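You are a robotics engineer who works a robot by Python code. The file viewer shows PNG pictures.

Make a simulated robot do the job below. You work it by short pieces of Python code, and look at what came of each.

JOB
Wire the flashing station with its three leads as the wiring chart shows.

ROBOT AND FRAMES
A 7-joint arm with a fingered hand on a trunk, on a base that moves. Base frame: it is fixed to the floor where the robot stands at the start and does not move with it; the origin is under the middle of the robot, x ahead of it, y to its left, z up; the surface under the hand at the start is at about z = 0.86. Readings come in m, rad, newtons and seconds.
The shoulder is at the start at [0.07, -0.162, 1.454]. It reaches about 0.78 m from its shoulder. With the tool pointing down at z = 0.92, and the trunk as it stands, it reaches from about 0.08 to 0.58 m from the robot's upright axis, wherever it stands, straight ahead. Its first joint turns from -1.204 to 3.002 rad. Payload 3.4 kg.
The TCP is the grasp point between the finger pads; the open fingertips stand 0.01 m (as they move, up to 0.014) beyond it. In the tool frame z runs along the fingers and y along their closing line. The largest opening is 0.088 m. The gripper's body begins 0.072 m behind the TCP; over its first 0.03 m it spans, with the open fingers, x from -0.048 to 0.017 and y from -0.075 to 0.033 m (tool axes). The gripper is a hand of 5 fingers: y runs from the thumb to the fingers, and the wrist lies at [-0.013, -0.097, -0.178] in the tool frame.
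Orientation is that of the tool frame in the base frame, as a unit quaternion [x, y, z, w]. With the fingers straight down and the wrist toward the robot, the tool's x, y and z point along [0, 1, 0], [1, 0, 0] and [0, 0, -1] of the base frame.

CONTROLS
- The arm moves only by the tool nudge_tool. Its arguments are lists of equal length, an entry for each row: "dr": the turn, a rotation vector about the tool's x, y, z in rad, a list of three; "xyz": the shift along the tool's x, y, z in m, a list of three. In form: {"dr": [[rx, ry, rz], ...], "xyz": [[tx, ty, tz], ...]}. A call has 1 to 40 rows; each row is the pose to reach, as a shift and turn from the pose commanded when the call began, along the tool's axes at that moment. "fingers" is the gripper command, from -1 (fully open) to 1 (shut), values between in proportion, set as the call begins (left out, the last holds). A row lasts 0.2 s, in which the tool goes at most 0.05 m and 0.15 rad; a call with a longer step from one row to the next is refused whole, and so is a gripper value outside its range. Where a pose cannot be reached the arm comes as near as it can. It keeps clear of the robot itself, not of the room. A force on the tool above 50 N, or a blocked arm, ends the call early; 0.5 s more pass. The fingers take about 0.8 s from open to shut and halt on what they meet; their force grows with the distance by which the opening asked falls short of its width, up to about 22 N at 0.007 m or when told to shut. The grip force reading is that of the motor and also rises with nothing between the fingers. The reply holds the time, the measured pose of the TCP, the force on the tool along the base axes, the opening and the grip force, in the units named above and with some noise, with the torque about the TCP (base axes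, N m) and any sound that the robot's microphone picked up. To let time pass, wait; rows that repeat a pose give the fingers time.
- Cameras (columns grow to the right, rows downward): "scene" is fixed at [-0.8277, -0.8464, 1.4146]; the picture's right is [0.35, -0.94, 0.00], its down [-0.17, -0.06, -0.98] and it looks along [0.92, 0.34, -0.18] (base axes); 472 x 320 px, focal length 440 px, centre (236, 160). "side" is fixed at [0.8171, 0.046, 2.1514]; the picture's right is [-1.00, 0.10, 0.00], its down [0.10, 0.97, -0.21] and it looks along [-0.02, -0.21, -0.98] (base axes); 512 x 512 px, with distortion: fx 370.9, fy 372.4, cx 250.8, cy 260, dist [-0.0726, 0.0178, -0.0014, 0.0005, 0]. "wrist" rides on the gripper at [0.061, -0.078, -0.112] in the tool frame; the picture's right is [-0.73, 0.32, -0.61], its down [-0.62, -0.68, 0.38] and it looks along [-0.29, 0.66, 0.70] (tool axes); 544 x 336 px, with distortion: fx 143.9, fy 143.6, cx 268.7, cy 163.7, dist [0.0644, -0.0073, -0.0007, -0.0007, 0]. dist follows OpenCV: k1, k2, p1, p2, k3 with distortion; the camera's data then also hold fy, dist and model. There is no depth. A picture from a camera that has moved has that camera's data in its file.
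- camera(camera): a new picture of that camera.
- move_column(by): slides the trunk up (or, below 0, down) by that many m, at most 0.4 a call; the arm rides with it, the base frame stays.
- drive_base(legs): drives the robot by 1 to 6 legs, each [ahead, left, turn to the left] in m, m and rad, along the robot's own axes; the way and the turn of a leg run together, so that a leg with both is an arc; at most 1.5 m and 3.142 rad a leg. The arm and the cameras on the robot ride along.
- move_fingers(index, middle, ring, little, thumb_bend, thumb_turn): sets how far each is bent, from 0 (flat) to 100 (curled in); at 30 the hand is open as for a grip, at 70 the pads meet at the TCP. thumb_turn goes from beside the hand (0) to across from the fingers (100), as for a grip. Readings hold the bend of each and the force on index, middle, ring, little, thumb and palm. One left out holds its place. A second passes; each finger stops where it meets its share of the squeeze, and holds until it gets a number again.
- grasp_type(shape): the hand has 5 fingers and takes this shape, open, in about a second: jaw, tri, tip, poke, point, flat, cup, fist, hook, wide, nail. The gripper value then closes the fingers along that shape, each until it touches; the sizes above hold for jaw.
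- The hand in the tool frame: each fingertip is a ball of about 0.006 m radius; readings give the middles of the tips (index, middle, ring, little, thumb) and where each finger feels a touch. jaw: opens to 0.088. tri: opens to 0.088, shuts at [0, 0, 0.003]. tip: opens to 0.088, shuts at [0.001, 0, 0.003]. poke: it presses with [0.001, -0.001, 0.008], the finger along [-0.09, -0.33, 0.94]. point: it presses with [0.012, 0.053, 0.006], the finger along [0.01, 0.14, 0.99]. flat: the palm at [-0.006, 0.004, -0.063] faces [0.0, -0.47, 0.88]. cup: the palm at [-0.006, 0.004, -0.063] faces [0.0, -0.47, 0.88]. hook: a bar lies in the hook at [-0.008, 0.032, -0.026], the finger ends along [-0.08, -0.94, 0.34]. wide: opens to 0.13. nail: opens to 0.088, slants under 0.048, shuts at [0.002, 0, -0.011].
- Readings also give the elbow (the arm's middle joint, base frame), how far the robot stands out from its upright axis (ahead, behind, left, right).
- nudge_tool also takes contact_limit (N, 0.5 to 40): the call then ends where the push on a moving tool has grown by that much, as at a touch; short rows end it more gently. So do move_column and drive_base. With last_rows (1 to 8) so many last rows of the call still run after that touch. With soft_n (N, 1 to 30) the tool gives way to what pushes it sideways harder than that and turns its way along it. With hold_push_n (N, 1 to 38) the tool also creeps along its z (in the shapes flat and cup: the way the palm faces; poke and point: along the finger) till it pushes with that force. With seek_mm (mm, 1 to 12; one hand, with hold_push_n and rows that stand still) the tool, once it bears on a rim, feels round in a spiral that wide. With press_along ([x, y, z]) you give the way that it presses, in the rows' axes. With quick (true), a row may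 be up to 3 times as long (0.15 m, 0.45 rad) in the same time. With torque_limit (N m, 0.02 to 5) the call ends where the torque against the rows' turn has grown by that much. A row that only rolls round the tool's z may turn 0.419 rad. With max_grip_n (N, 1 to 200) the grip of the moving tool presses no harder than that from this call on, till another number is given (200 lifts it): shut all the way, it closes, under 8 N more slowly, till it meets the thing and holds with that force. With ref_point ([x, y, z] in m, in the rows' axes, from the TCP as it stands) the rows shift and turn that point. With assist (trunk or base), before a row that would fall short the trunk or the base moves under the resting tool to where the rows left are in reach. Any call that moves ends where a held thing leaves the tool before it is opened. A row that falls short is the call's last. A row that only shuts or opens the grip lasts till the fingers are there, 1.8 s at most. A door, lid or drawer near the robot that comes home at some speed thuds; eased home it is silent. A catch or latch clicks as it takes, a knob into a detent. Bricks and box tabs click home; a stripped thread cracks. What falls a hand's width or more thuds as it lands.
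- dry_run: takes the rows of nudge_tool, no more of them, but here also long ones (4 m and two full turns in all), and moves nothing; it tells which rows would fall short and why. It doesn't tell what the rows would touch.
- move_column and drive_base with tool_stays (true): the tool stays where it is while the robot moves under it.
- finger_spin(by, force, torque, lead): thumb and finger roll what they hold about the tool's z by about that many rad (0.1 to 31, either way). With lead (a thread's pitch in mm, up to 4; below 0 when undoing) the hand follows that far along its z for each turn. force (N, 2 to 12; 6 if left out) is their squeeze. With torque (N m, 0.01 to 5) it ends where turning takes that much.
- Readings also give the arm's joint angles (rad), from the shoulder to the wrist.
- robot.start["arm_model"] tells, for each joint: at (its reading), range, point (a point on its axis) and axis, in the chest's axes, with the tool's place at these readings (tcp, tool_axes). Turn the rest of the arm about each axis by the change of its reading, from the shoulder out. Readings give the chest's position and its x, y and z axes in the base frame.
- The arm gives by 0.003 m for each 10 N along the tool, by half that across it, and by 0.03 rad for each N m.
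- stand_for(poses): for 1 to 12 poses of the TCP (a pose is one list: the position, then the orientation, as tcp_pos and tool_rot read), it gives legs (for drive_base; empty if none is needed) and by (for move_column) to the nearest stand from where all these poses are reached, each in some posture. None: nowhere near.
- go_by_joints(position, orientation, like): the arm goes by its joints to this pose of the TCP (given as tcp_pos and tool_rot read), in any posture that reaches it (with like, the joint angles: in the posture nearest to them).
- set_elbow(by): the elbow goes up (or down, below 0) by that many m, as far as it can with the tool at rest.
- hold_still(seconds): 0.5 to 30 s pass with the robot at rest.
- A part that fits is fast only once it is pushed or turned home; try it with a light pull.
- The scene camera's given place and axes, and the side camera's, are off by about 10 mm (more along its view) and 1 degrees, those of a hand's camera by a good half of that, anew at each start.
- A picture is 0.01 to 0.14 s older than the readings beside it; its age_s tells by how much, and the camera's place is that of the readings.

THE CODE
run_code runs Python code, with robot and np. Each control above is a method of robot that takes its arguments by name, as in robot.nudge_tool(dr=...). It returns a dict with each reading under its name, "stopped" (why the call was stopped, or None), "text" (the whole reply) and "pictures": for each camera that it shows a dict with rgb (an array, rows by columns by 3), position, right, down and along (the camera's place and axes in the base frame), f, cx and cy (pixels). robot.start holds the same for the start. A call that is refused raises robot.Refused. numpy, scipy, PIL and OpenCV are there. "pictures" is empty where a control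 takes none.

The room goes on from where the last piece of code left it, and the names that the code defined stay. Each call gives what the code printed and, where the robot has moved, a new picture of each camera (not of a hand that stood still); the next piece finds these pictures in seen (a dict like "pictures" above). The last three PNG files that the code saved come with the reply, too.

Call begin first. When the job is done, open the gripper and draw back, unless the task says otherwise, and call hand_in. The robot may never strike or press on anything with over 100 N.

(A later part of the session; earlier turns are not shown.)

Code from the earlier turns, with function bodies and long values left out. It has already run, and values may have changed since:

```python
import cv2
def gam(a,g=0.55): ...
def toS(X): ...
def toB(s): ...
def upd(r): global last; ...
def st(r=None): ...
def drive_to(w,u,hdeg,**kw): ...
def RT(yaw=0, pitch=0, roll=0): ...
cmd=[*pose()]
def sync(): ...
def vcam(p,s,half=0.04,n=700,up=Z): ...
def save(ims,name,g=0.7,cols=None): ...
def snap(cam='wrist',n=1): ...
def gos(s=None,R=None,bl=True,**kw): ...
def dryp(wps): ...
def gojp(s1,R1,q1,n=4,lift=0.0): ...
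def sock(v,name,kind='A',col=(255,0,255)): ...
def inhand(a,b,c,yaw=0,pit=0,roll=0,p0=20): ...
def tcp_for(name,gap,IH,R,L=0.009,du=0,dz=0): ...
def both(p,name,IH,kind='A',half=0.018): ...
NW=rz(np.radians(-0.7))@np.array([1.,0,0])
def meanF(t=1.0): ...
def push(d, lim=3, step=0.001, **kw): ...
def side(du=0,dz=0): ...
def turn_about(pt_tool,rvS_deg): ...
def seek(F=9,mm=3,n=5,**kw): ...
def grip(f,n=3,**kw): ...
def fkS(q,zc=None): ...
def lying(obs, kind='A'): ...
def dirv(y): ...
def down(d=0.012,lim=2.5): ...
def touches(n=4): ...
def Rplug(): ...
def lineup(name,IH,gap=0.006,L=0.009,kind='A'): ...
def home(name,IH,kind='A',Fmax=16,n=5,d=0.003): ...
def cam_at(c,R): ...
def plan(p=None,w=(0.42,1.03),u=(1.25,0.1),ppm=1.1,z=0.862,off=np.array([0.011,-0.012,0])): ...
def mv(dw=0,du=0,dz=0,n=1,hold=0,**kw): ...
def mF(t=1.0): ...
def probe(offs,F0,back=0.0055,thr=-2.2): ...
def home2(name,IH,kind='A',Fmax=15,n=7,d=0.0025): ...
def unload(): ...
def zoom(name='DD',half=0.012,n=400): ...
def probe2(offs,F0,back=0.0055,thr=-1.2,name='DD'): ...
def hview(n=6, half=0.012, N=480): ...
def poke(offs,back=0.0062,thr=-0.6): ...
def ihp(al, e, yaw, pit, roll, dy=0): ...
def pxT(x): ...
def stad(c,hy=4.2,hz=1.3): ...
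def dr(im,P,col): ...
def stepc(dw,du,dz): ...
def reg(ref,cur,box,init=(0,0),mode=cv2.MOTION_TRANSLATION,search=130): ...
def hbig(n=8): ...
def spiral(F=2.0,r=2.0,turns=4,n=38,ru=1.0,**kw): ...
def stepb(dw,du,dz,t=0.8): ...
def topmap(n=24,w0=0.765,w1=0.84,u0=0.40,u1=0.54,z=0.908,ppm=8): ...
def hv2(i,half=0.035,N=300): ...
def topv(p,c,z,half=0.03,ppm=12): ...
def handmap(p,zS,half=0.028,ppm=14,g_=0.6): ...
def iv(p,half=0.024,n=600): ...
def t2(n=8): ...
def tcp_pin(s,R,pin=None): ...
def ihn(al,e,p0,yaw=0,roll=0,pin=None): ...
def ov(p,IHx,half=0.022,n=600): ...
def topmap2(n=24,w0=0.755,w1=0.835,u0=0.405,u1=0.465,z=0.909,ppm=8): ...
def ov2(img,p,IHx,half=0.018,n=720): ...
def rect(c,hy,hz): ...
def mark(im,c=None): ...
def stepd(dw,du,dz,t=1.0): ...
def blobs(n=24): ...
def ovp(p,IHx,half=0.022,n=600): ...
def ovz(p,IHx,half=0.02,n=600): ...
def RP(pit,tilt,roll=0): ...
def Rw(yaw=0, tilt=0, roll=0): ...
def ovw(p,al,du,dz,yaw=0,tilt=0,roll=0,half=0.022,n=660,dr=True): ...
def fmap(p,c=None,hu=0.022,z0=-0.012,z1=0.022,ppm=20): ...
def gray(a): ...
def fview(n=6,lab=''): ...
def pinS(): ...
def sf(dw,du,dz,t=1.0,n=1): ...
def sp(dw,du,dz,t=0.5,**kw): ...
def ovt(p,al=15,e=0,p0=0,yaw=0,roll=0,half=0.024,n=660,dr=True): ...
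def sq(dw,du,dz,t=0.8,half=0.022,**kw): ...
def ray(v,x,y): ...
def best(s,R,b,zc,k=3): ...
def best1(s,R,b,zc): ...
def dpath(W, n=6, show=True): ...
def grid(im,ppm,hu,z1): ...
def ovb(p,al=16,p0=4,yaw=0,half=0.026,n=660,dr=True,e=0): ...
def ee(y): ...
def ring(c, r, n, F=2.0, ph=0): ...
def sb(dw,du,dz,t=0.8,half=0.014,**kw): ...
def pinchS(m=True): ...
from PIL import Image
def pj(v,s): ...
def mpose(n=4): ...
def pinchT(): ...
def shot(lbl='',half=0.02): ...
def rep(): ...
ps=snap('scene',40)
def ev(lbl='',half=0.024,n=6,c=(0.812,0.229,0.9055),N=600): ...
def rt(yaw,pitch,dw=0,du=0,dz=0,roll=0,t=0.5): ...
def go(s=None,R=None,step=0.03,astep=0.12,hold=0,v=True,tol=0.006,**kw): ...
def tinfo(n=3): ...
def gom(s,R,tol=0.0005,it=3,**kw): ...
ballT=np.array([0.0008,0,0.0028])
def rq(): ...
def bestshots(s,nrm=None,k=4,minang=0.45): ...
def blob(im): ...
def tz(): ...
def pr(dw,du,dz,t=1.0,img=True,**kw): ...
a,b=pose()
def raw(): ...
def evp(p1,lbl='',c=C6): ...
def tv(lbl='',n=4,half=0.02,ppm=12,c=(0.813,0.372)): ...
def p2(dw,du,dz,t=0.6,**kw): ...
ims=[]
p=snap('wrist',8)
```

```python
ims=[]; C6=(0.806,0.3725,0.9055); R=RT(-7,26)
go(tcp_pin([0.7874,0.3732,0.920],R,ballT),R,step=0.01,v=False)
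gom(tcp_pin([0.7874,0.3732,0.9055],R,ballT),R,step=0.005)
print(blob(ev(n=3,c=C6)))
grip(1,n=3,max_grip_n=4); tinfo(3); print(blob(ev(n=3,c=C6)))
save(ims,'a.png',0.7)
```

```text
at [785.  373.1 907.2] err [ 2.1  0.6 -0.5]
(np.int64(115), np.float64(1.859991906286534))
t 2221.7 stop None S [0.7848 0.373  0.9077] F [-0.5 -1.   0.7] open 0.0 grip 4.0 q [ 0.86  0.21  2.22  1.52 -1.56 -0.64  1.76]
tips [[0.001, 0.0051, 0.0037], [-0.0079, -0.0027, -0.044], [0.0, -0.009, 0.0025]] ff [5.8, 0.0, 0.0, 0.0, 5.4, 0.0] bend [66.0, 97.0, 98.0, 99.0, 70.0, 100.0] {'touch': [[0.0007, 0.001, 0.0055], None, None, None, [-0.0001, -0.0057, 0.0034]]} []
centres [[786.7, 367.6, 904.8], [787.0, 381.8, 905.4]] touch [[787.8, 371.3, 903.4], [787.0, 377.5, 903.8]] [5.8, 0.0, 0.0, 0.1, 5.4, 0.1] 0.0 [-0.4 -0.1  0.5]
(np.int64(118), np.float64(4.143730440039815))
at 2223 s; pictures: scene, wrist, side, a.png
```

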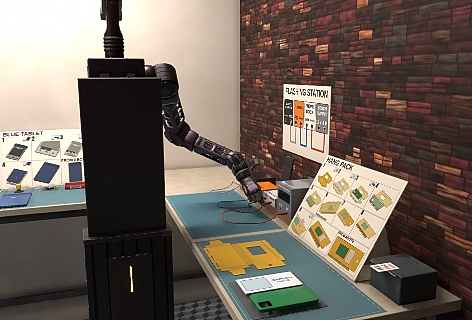

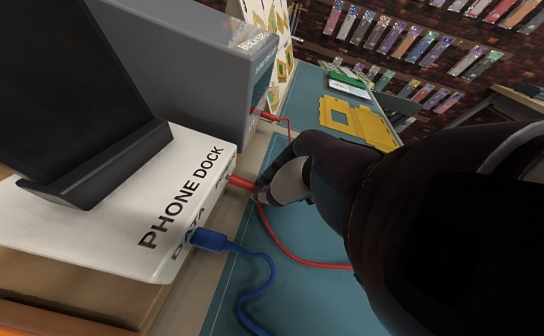

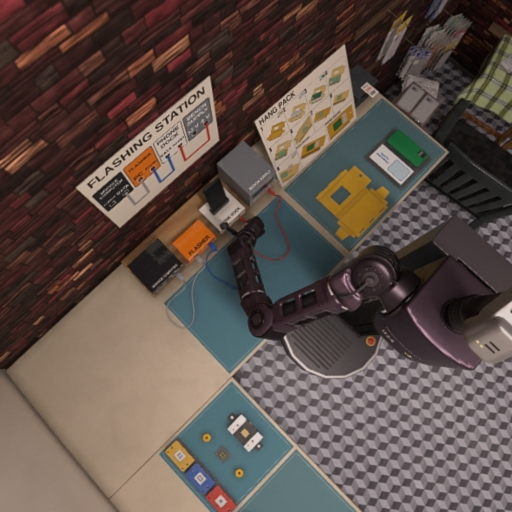

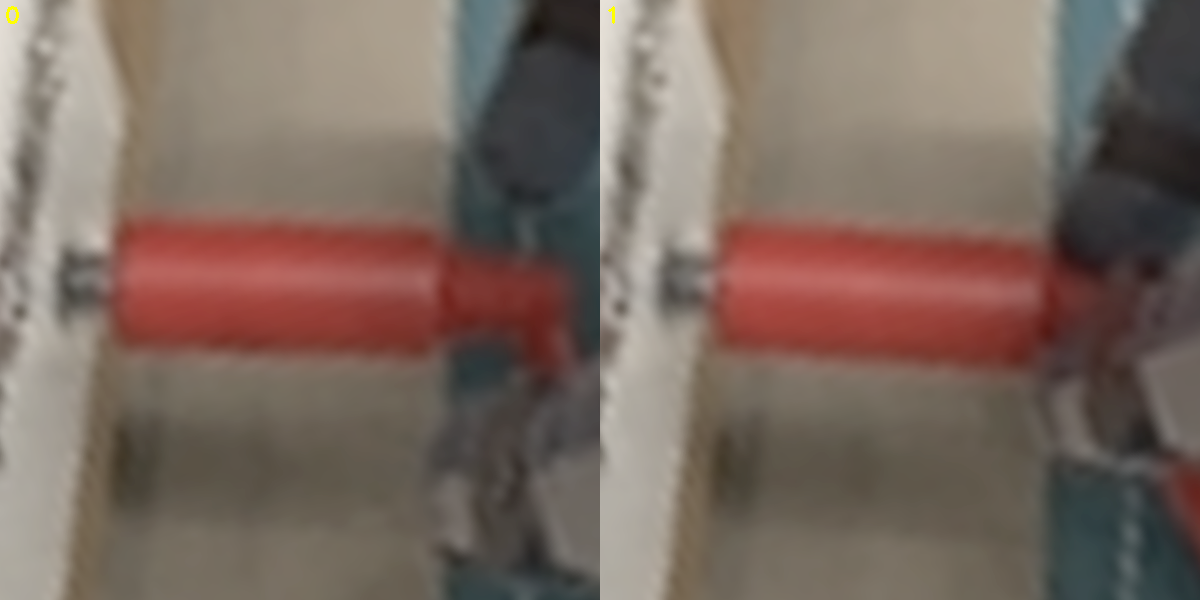

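```python
ims=[]
grip(0.7,n=2)
gom(tcp_pin([0.7885,0.3738,0.9028],R,ballT),R,step=0.005,it=2)
grip(1,n=3,max_grip_n=4); tinfo(3); print(blob(ev(n=3,c=C6)))
save(ims,'a.png',0.7)
```

```text
t 2224.6 stop None S [0.7851 0.373  0.9074] F [-0.5  1.2 -0.2] open 0.0152 grip 0.1 q [ 0.86  0.21  2.22  1.52 -1.56 -0.64  1.77]
tips [[-0.0004, 0.0136, 0.0026], [-0.0074, -0.0026, -0.0407], [-0.0005, -0.0144, 0.0013]] ff [0.1, 0.0, 0.0, 0.0, 0.0, 0.1] bend [63.0, 93.0, 95.0, 96.0, 63.0, 100.0] {} []
at [786.7 374.  904.5] err [-0.5 -0.9 -2. ]
t 2229.6 stop None S [0.7864 0.3743 0.9045] F [0.4 1.  0.3] open 0.0 grip 3.0 q [ 0.86  0.22  2.23  1.51 -1.58 -0.63  1.78]
tips [[0.0007, 0.0077, 0.0039], [-0.0065, -0.0032, -0.0424], [0.0009, -0.0072, 0.0031]] ff [3.3, 0.0, 0.0, 0.1, 3.6, 0.1] bend [67.0, 96.0, 97.0, 99.0, 70.0, 100.0] {'touch': [[0.0006, 0.0042, 0.0016], None, None, None, [0.0003, -0.0017, 0.0021]]} []
centres [[787.9, 366.3, 901.4], [789.0, 380.6, 902.2]] touch [[788.6, 369.8, 902.6], [789.0, 375.5, 902.7]] [4.9, 0.0, 0.0, 0.0, 4.9, 0.0] 0.0 [-1.2  0.4 -0.1]
(np.int64(123), np.float64(0.44764946481996215))
at 2231 s; pictures: scene, wrist, side, a.png
```

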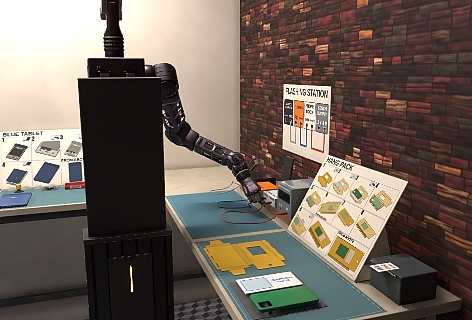

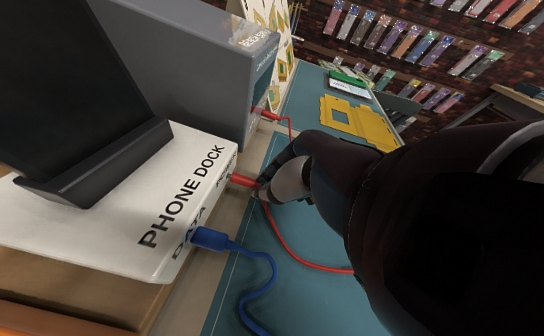

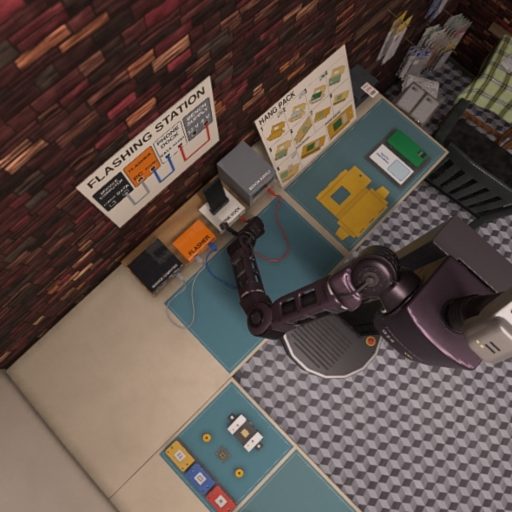

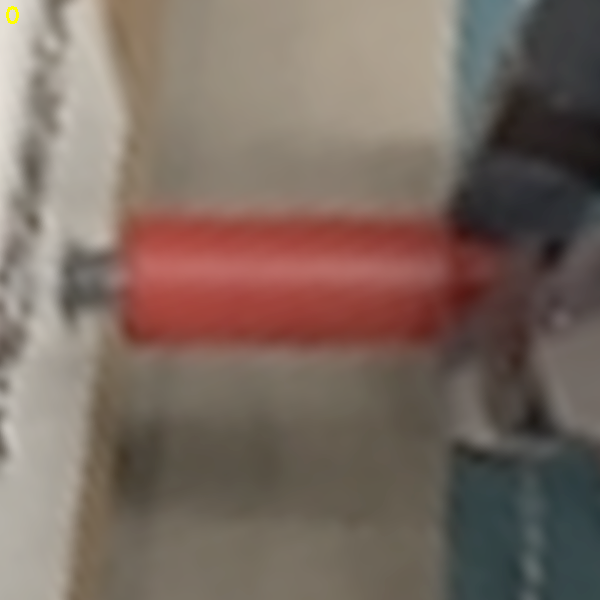

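```python
ims=[]
pr(2.0,1.6,2.3,t=0.5,max_grip_n=6)
pr(2.2,0.5,0,t=0.5)
save(ims,'a.png',0.7)
```

```text
0 cmd [789.7 377.2 903.5] c [789.3 373.1 903.1] t [789.1 372.5 904.6] F [-3.3 -0.4 -0.4] 7.5 6.8 (124, np.float64(0.4)) []
1 cmd [791.9 377.6 903.5] c [789.8 375.6 902.5] t [789.2 373.7 903.5] F [-6.2 -0.8 -0.2] 8.7 6.3 (134, np.float64(1.0)) []
at 2233 s; pictures: scene, wrist, side, a.png
```

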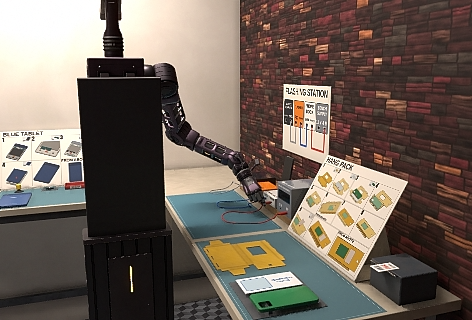

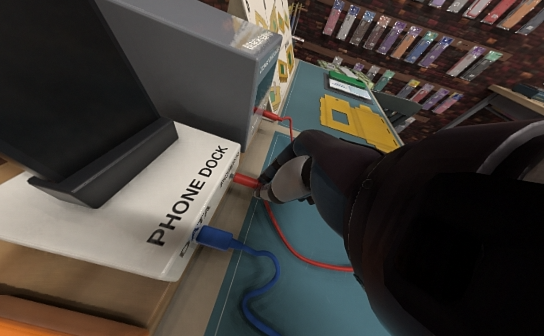

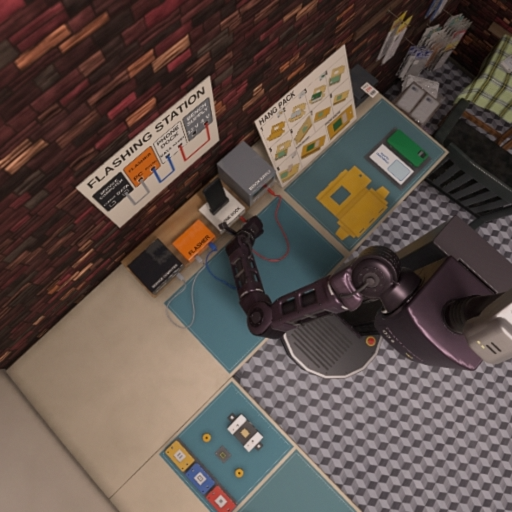

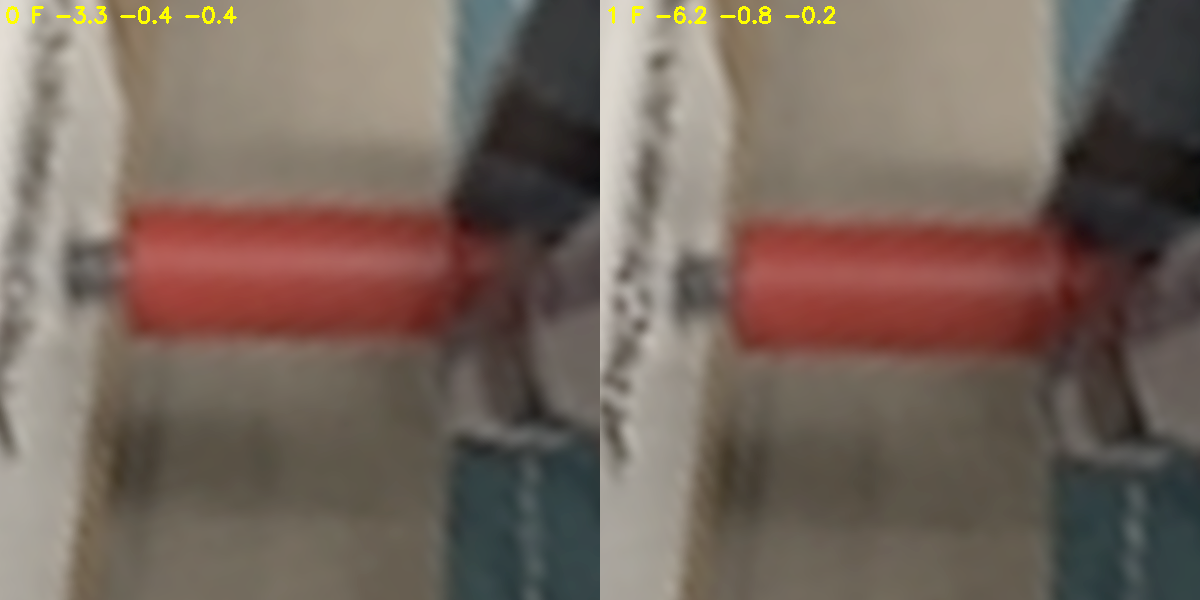

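```python
ims=[]
mv(0.013,0.0012,0.0003,n=2,max_grip_n=22); F=rq(); p1=raw()
mv(-0.010,-0.001,n=2,max_grip_n=6); F2=rq(); evp(p1,'F %.1f %.1f %.1f'%tuple(F),c=C6); ev('F %.1f %.1f %.1f'%tuple(F2),n=3,c=C6)
print([blob(i) for i in ims])
save(ims,'a.png',0.7,2)
```

```text
tcp [796.1 375.1 906.5] F [-16.4  -3.1  -3.2] c [[798.5, 368.9, 903.2], [794.2, 377.6, 903.4]] t [[798.2, 368.6, 906.5], [793.2, 375.5, 907.4]] 29.0 18.7 []
tcp [790.9 376.  905.9] F [-3.5 -1.  -2.5] c [[795.5, 368.9, 903.3], [791.3, 379.3, 902.5]] t [[795.0, 370.9, 906.6], [791.5, 377.9, 907.2]] 13.7 7.9 []
[(np.int64(50), np.float64(-2.6779158749452634)), (np.int64(76), np.float64(-1.5816575314318428))]
at 2235 s; pictures: scene, wrist, side, a.png
```

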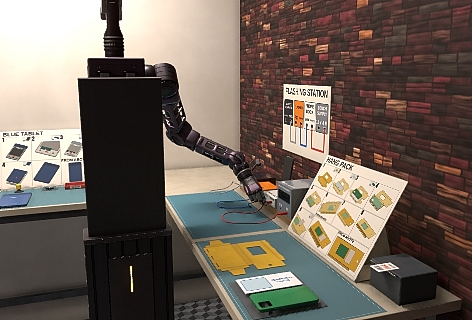

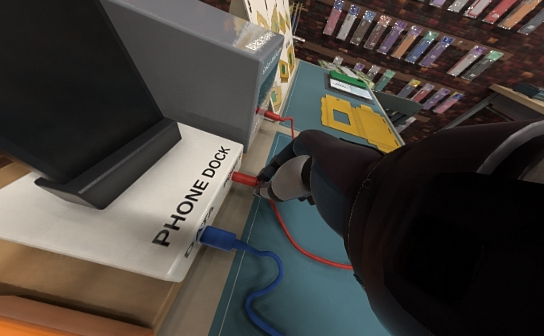

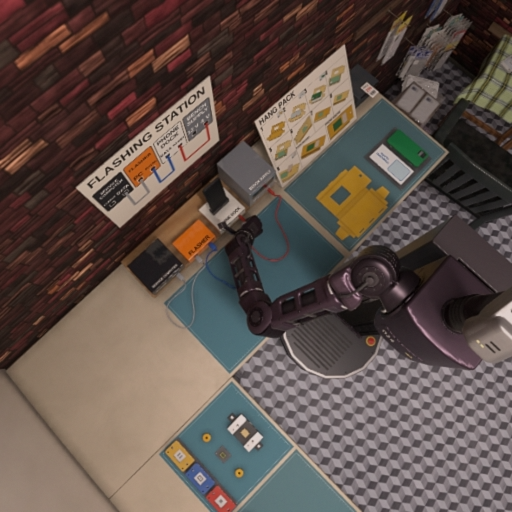

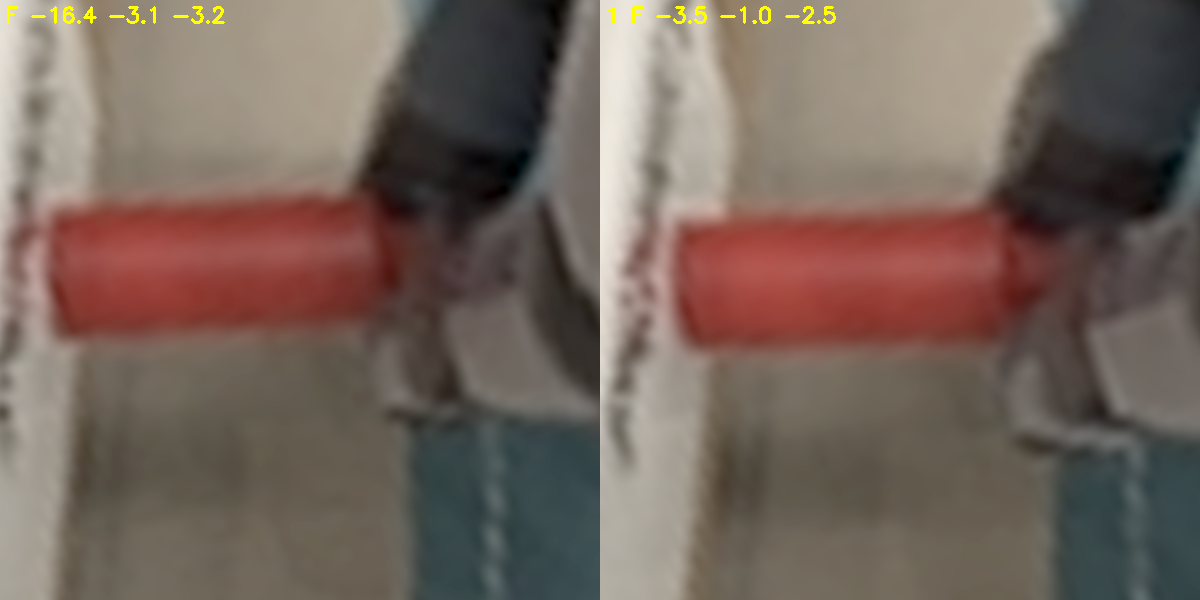

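```python
ims=[]
mv(-0.002,0,0,n=1); grip(0.55,n=3,max_grip_n=4); sync()
R=RT(-3,22)
gom(tcp_pin([0.805,0.3735,0.9055],R,ballT),R,step=0.008)
print(blob(ev(n=6,c=C6)))
grip(1,n=3,max_grip_n=6); tinfo(1)
for k in range(4):
    F=pr(-1.5,0,0,t=0.5)
    if F[0]>3.2: break
pr(4,0,0,t=0.5,img=False)
grip(0.55,n=3); print(blob(ev(n=6,c=C6)))
save(ims,'a.png',0.7,3)
```

```text
t 2237.2 stop None S [0.7923 0.3762 0.9078] F [-0.4 -0.5  0. ] open 0.0224 grip 0.1 q [ 0.86  0.23  2.22  1.5  -1.59 -0.65  1.79]
tips [[-0.0004, 0.0165, 0.0017], [-0.0064, -0.0035, -0.0396], [0.0001, -0.0176, 0.0024]] ff [0.0, 0.1, 0.1, 0.1, 0.0, 0.1] bend [60.0, 93.0, 95.0, 96.0, 60.0, 100.0] {} []
at [802.6 373.3 907.3] err [ 0.6 -0.5 -1.7]
(np.int64(67), np.float64(-0.6589840668600688))
t 2244.5 stop None S [0.8037 0.3741 0.907 ] F [-0.3  1.3 -0.3] open 0.0064 grip 6.4 q [ 0.86  0.29  2.22  1.46 -1.56 -0.66  1.64]
tips [[0.0009, 0.008, 0.0038], [-0.0066, -0.0027, -0.0445], [0.0005, -0.0088, 0.0018]] ff [5.0, 0.1, 0.1, 0.0, 4.9, 0.0] bend [67.0, 97.0, 99.0, 100.0, 67.0, 100.0] {'touch': [[0.0003, 0.0048, 0.0004], None, None, None, [0.0014, -0.0052, 0.0]]} []
centres [[805.5, 366.0, 903.8], [805.3, 382.8, 905.5]] touch [[804.4, 369.4, 906.1], [805.3, 378.8, 906.3]] [5.2, 0.0, 0.0, 0.0, 4.7, 0.0] 0.0064 [ 0.4  0.  -0.1]
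1 cmd [804.7 374.4 906. ] c [803.5 374.9 903.8] t [804.1 374.5 905.3] F [ 2.5  0.2 -0.2] 4.9 4.8 (64, np.float64(-1.5)) []
2 cmd [803.2 374.5 906. ] c [802.8 374.7 904.6] t [802.6 373.6 906.5] F [ 3.4 -0.4 -0. ] 4.7 4.5 (67, np.float64(-2.3)) []
2 cmd [807.2 374.4 906. ] c [803.4 374.9 902.8] t [803.5 373.7 905.4] F [-1.3 -1.3  0.1] 5.7 4.3 None []
t 2250.1 stop None S [0.8043 0.3759 0.9061] F [0.1 0.  0.1] open 0.0202 grip 0.0 q [ 0.86  0.29  2.22  1.46 -1.56 -0.66  1.64]
tips [[-0.0002, 0.0167, 0.0026], [-0.0066, -0.0038, -0.0412], [-0.0006, -0.0153, 0.0019]] ff [0.1, 0.0, 0.0, 0.0, 0.1, 0.1] bend [60.0, 94.0, 95.0, 96.0, 61.0, 100.0] {} []
(np.int64(65), np.float64(-1.7054016026037744))
at 2250 s; pictures: scene, wrist, side, a.png
```

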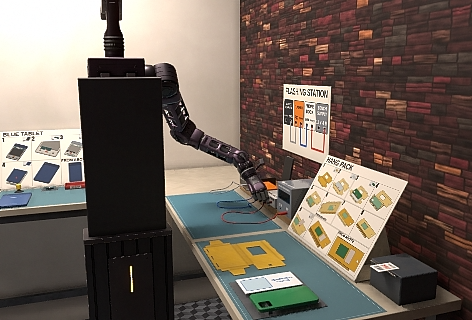

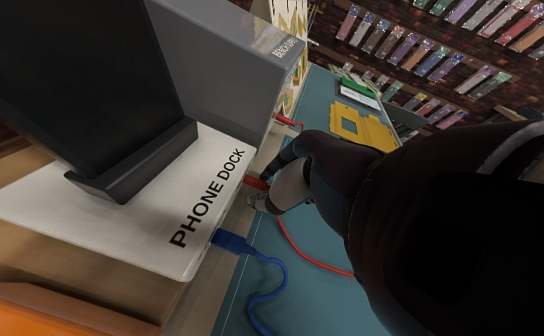

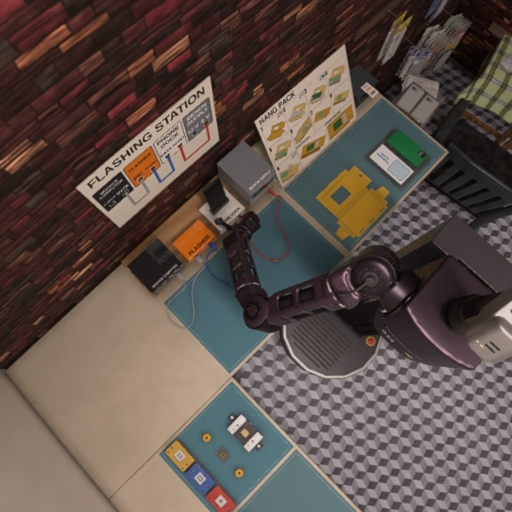

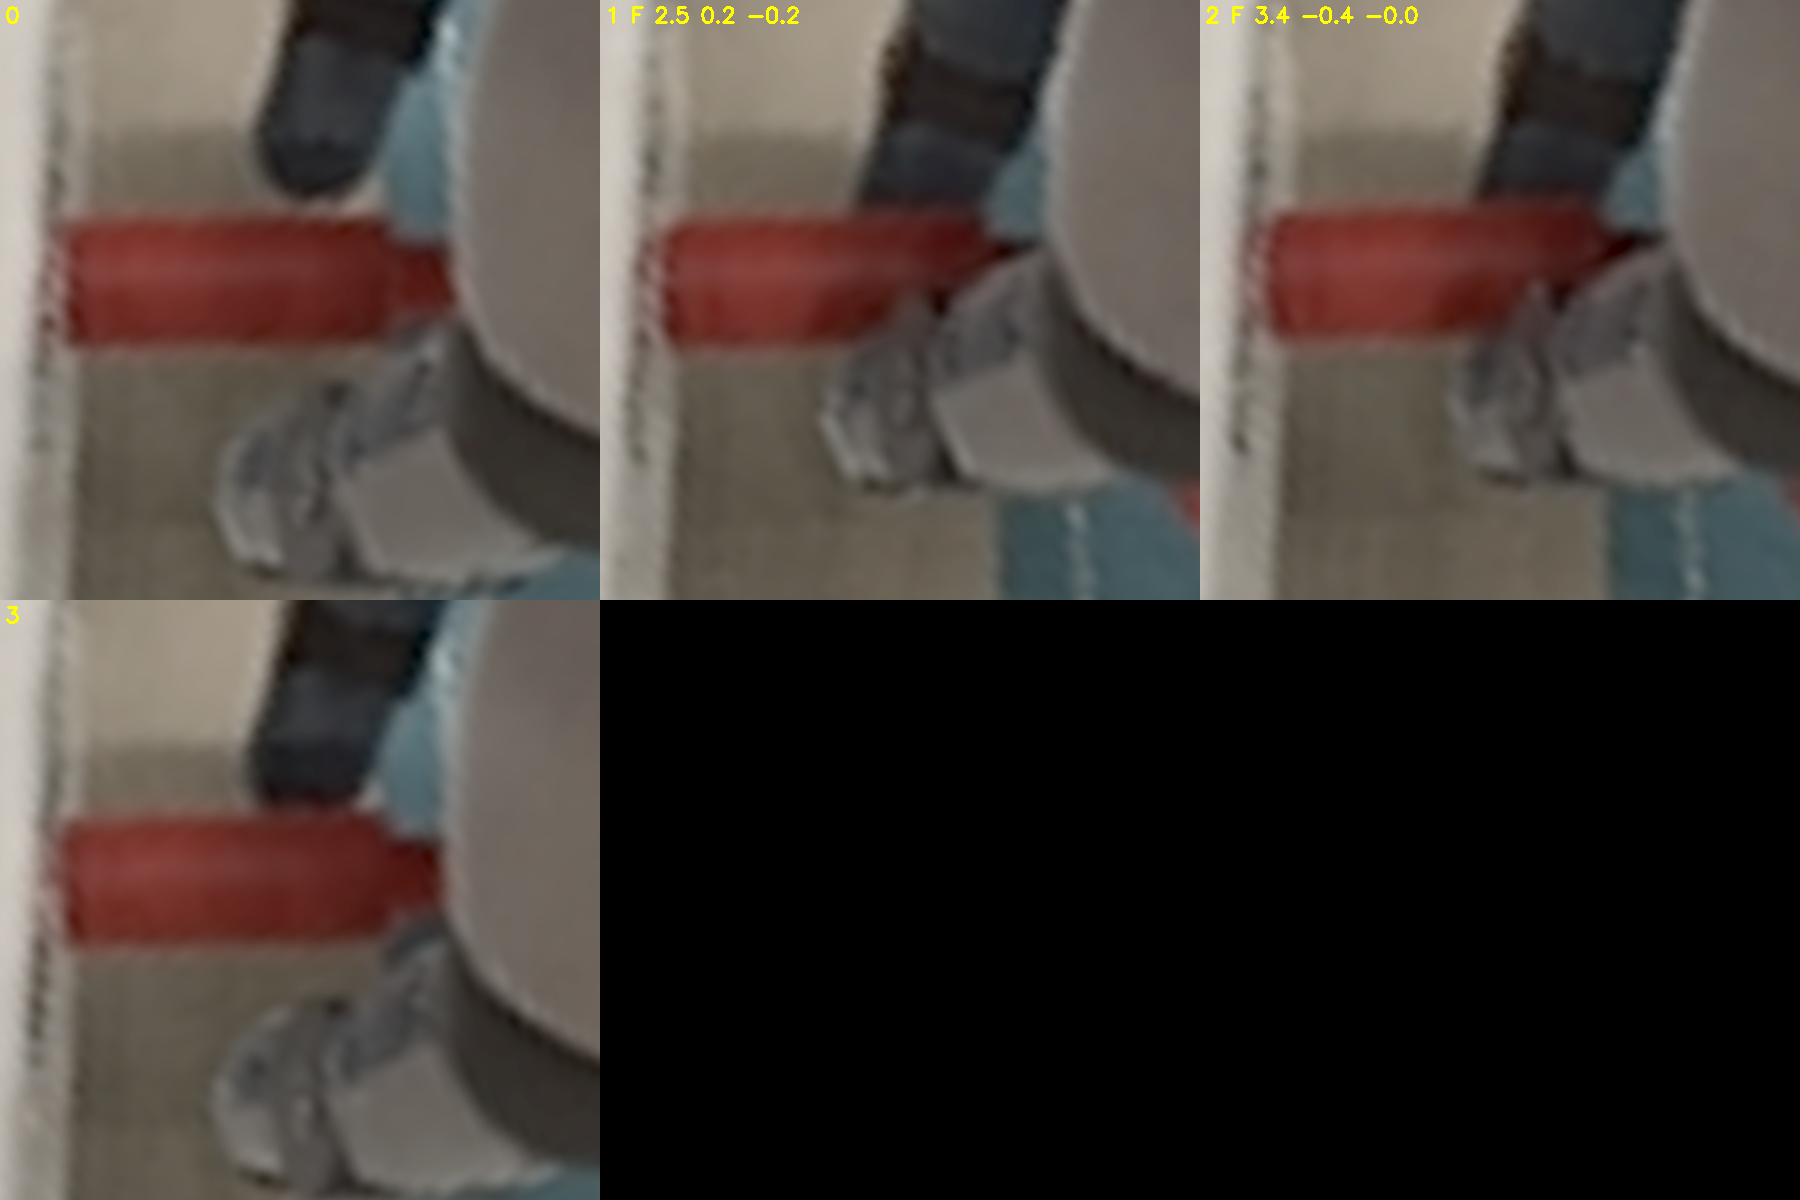

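```python
go(toS(cmd[0])+[-0.012,0,0.035],step=0.012,v=False)
R=RT(0,26); ims=[]
gos([0.785,0.385,0.96],R,step=0.02)
ev('DD',half=0.03,n=8,c=(0.812,0.432,0.906)); pv1=snap('wrist',6)
gos([0.785,0.47,0.965],R,step=0.025)
ev('PH',half=0.03,n=8,c=(0.812,0.515,0.906))
drive_to(0.25,0.40,90); sync()
gos([0.787,0.535,0.97],R,step=0.025)
ev('PC',half=0.03,n=8,c=(0.812,0.579,0.906))
gos([0.787,0.615,0.975],R,step=0.025)
ev('CD',half=0.03,n=8,c=(0.812,0.6654,0.906))
save(ims,'a.png',0.7,2)
```

```text
t 2252.3 stop None S [0.7842 0.3848 0.9608] F [-0.3 -1.1  1.3] open 0.0202 grip 0.0 q [ 1.01  0.19  2.2   1.76 -1.38 -0.58  1.37]
shot 288
t 2253.6 stop None S [0.783  0.4712 0.9631] F [-0.4 -0.7  0.7] open 0.0202 grip 0.1 q [ 1.06  0.09  2.07  1.61 -1.74 -0.7   1.8 ]
base [ 0.246  0.403 90.121] None
t 2256.1 stop None S [0.7849 0.5325 0.9699] F [-0.1  0.6 -0.8] open 0.0202 grip 0.1 q [ 1.07  0.12  2.12  1.72 -1.6  -0.63  1.61]
t 2257.3 stop None S [0.7861 0.6126 0.9755] F [0.6 0.1 1. ] open 0.0202 grip 0.0 q [ 1.09  0.06  1.98  1.53 -1.87 -0.81  1.96]
at 2257 s; pictures: scene, wrist, side, a.png
```

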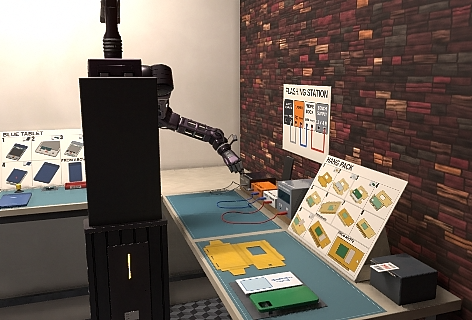

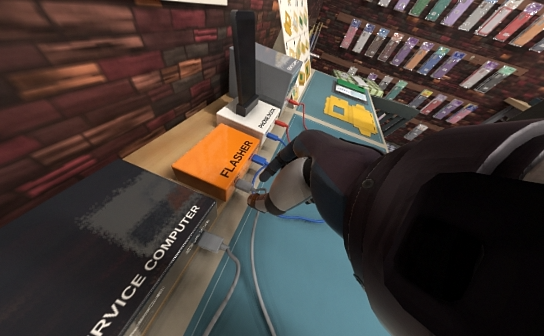

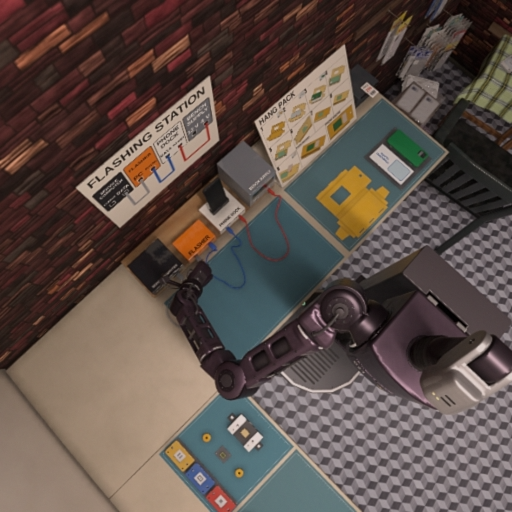

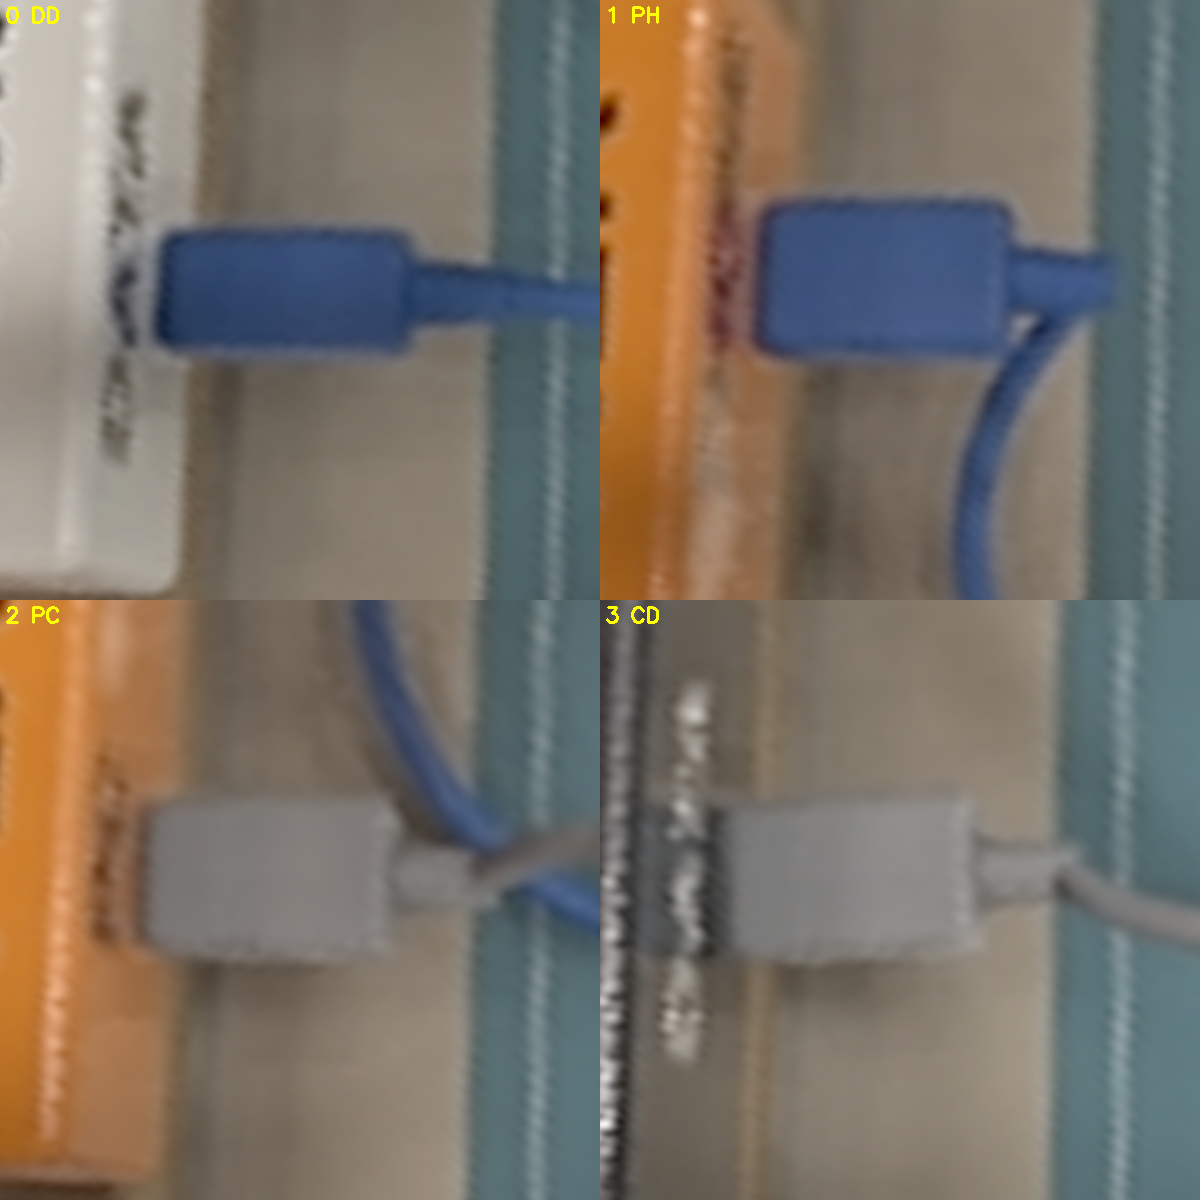

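```python
gos([0.70,0.60,1.04],RT(15,26),step=0.03)
gos([0.62,0.58,1.06],RT(60,26),step=0.03)
r=upd(robot.grasp_type(shape='jaw')); sync(); grip(-1,n=3,max_grip_n=200)
drive_to(0.12,0.25,90); sync(); st()
p=snap('wrist',6); ps=snap('side',16)
# the chart on the wall, from the side camera
us=np.arange(0.80,0.20,-0.0005); zs=np.arange(1.45,1.0,-0.0005)
a=cv2.resize(ps['rgb'][60:350,60:320],None,fx=4,fy=4,interpolation=cv2.INTER_CUBIC)
M=cv2.getRotationMatrix2D((520,580),-38,1.0); a=cv2.warpAffine(a,M,(1040,1160))
Image.fromarray(gam(a,0.75)).save('a.png')
Image.fromarray(gam(cv2.resize(p['rgb'],None,fx=3,fy=3,interpolation=cv2.INTER_CUBIC),0.75)).save('b.png')
```

```text
t 2259.3 stop None S [0.7004 0.6023 1.0385] F [ 0.6 -0.8  0. ] open 0.0202 grip 0.0 q [ 1.56 -0.03  2.38  2.12 -1.38 -0.16  1.06]
Traceback (most recent call last):
  File "code342", line 2, in <module>
    gos([0.62,0.58,1.06],RT(60,26),step=0.03)
    ~~~^^^^^^^^^^^^^^^^^^^^^^^^^^^^^^^^^^^^^^
  File "code23", line 8, in gos
    if not t.startswith('every row is in reach'): raise Off(t)
                                                  ^^^^^^^^^^^^
Off: would fall short: row 5, 6 (row 5: joint 3, 4 at its end (1 is at the shoulder); short by 0.008 m and 0.07 rad; the last pose is in reach with the trunk moved by 0.05 m; with assist the robot looks for a place from which the rows are in reach)
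fingertips at the last pose, as now bent (base frame): [[0.847, -0.123, 1.058], [0.818, -0.109, 1.094], [0.803, -0.109, 1.093], [0.792, -0.11, 1.094], [0.84, -0.092, 1.059]]
at 2259 s; pictures: scene, wrist, side
```

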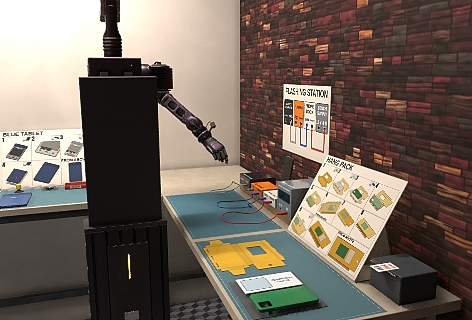

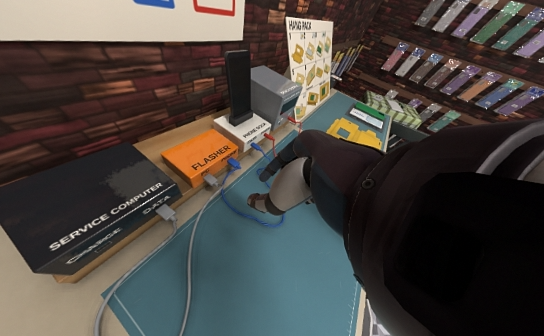

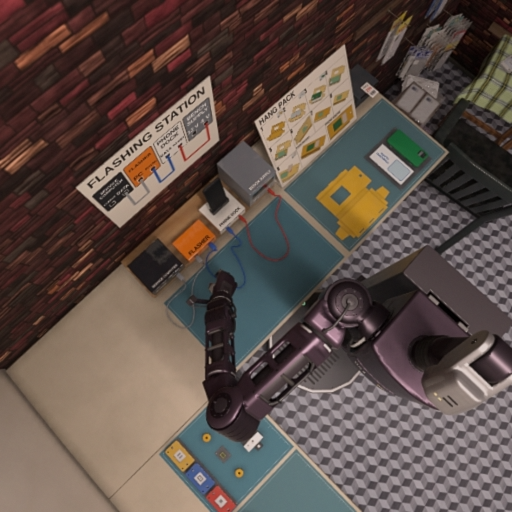

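```python
drive_to(0.12,0.25,90); sync(); st()
try: gos([0.60,0.47,1.03],RT(50,30),step=0.03)
except Exception as e: print(e)
r=upd(robot.grasp_type(shape='jaw')); sync(); grip(-1,n=3,max_grip_n=200)
p=snap('wrist',6); ps=snap('side',16)
a=cv2.resize(ps['rgb'][60:350,60:320],None,fx=4,fy=4,interpolation=cv2.INTER_CUBIC)
M=cv2.getRotationMatrix2D((520,580),-38,1.0); a=cv2.warpAffine(a,M,(1040,1160))
Image.fromarray(gam(a,0.75)).save('a.png')
Image.fromarray(gam(cv2.resize(p['rgb'],None,fx=3,fy=3,interpolation=cv2.INTER_CUBIC),0.75)).save('b.png')
```

```text
base [ 0.123  0.246 90.063] None
t 2260.8 stop None S [0.5672 0.4426 1.041 ] F [-0.1  0.6  0.3] open 0.0202 grip 0.1 q [ 1.55 -0.03  2.38  2.11 -1.39 -0.16  1.07]
t 2262.4 stop None S [0.6027 0.4739 1.0285] F [-0.7 -0.1 -0.1] open 0.0202 grip 0.2 q [ 1.05 -0.24  2.03  2.18 -0.37 -0.74  0.1 ]
t 2264.0 stop None S [0.6026 0.4739 1.0283] F [-0.1 -0.9 -0.1] open 0.0867 grip 0.0 q [ 1.05 -0.24  2.03  2.18 -0.37 -0.74  0.1 ]
tips [[0.0047, 0.046, 0.0031], [-0.0098, 0.0492, 0.0024], [0.0, -0.0497, 0.001]] ff [0.1, 0.0, 0.0, 0.1, 0.0, 0.1] bend [32.0, 30.0, 30.0, 32.0, 33.0, 97.0] {} []
shot 289
at 2264 s; pictures: scene, wrist, side, a.png, b.png
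```

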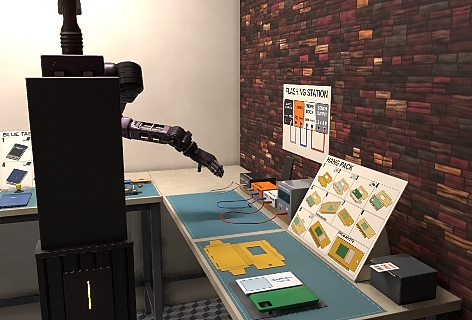

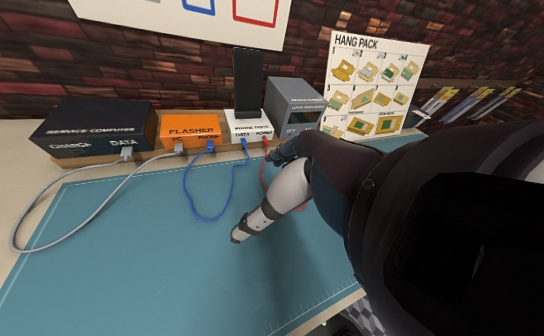

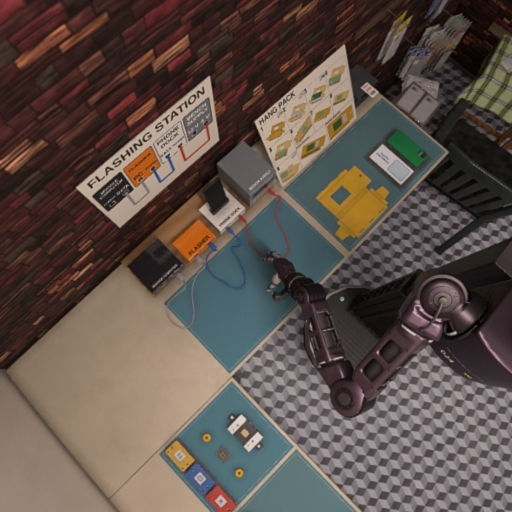

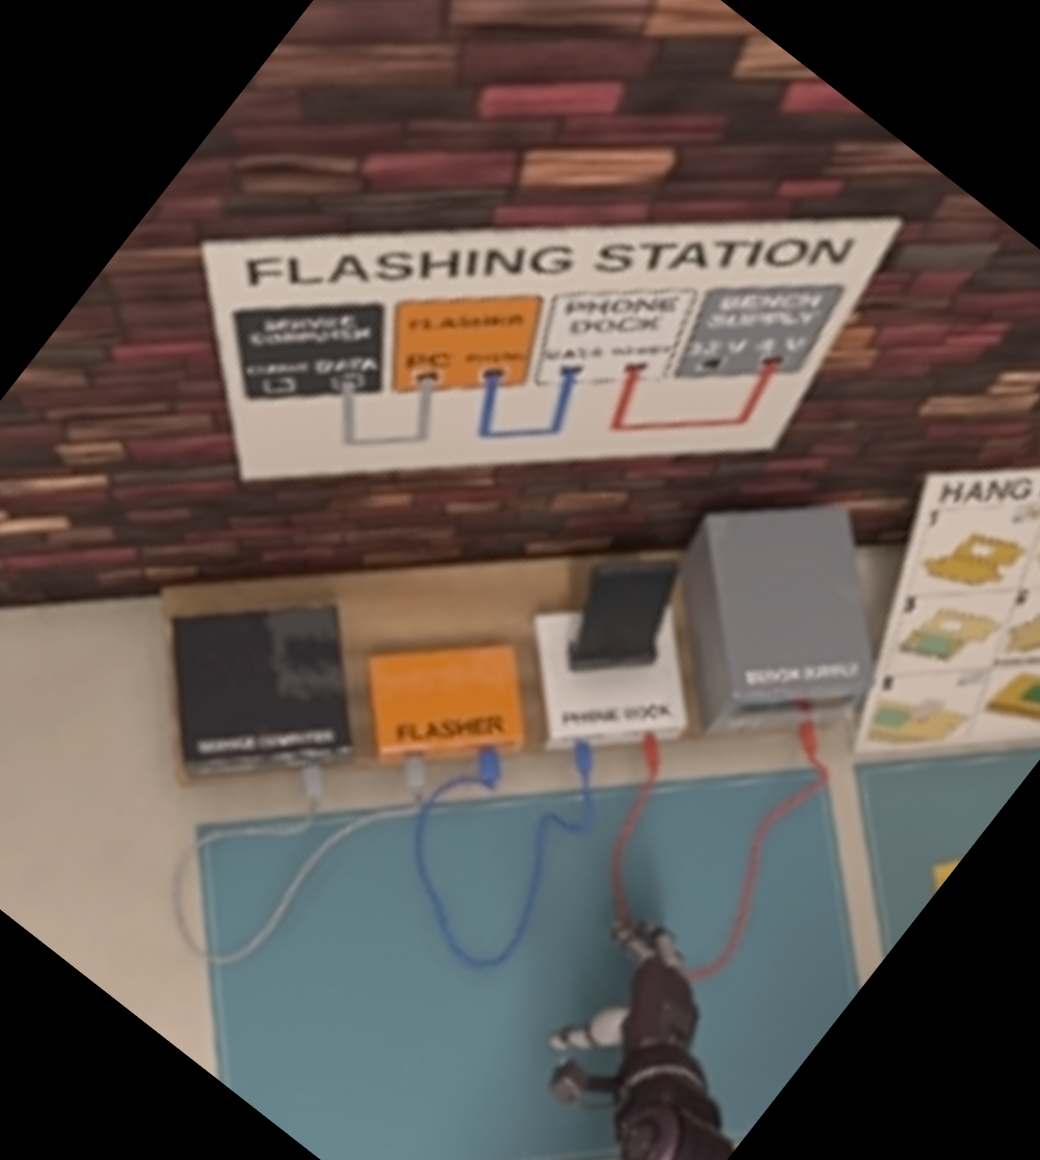

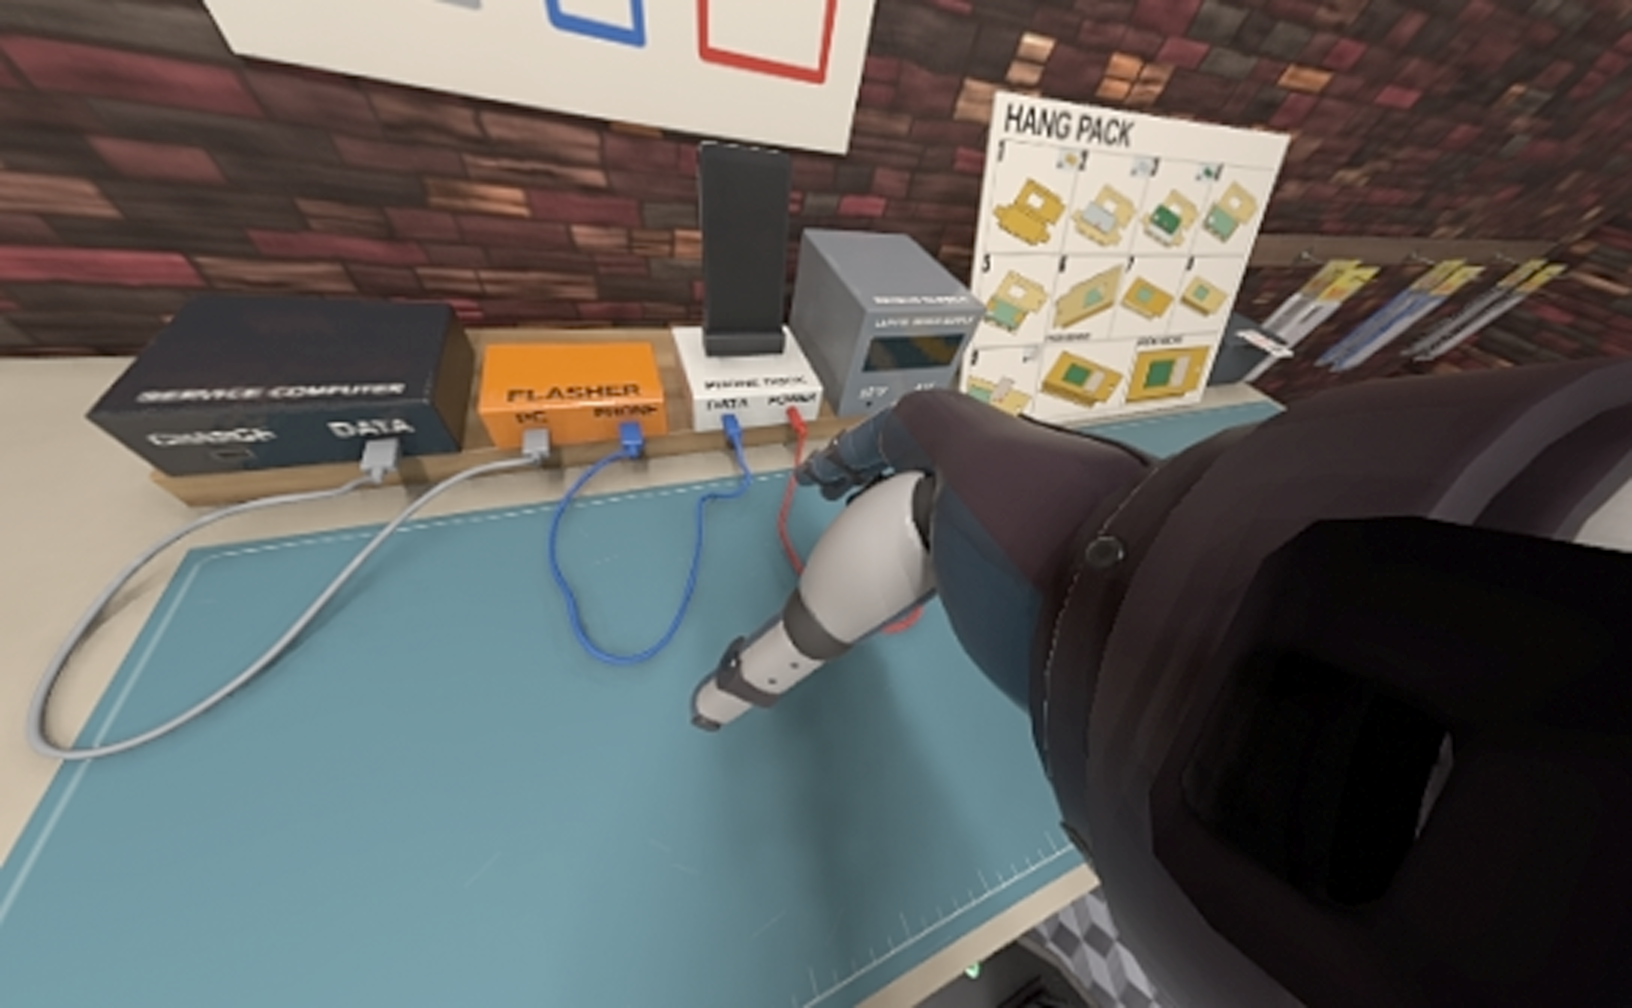

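```python
ims=[]
for c in [(0.808,0.229,0.9055),(0.810,0.372,0.9055)]:
    d=toB(c)-pv1['position']; d/=np.linalg.norm(d); up=np.cross(-toB(NW),d)
    ims.append(vcam(pv1,c,0.03,512,up=up if up[2]>0 else -up)['rgb'])
ims+= [robot.start['pictures']['side']['rgb'],ps['rgb']]
save(ims,'a.png',0.75,2); print(mF(2.0))
```

```text
[-0.1678  0.0483  0.    ]
at 2266 s; pictures: scene, wrist, side, a.png
```

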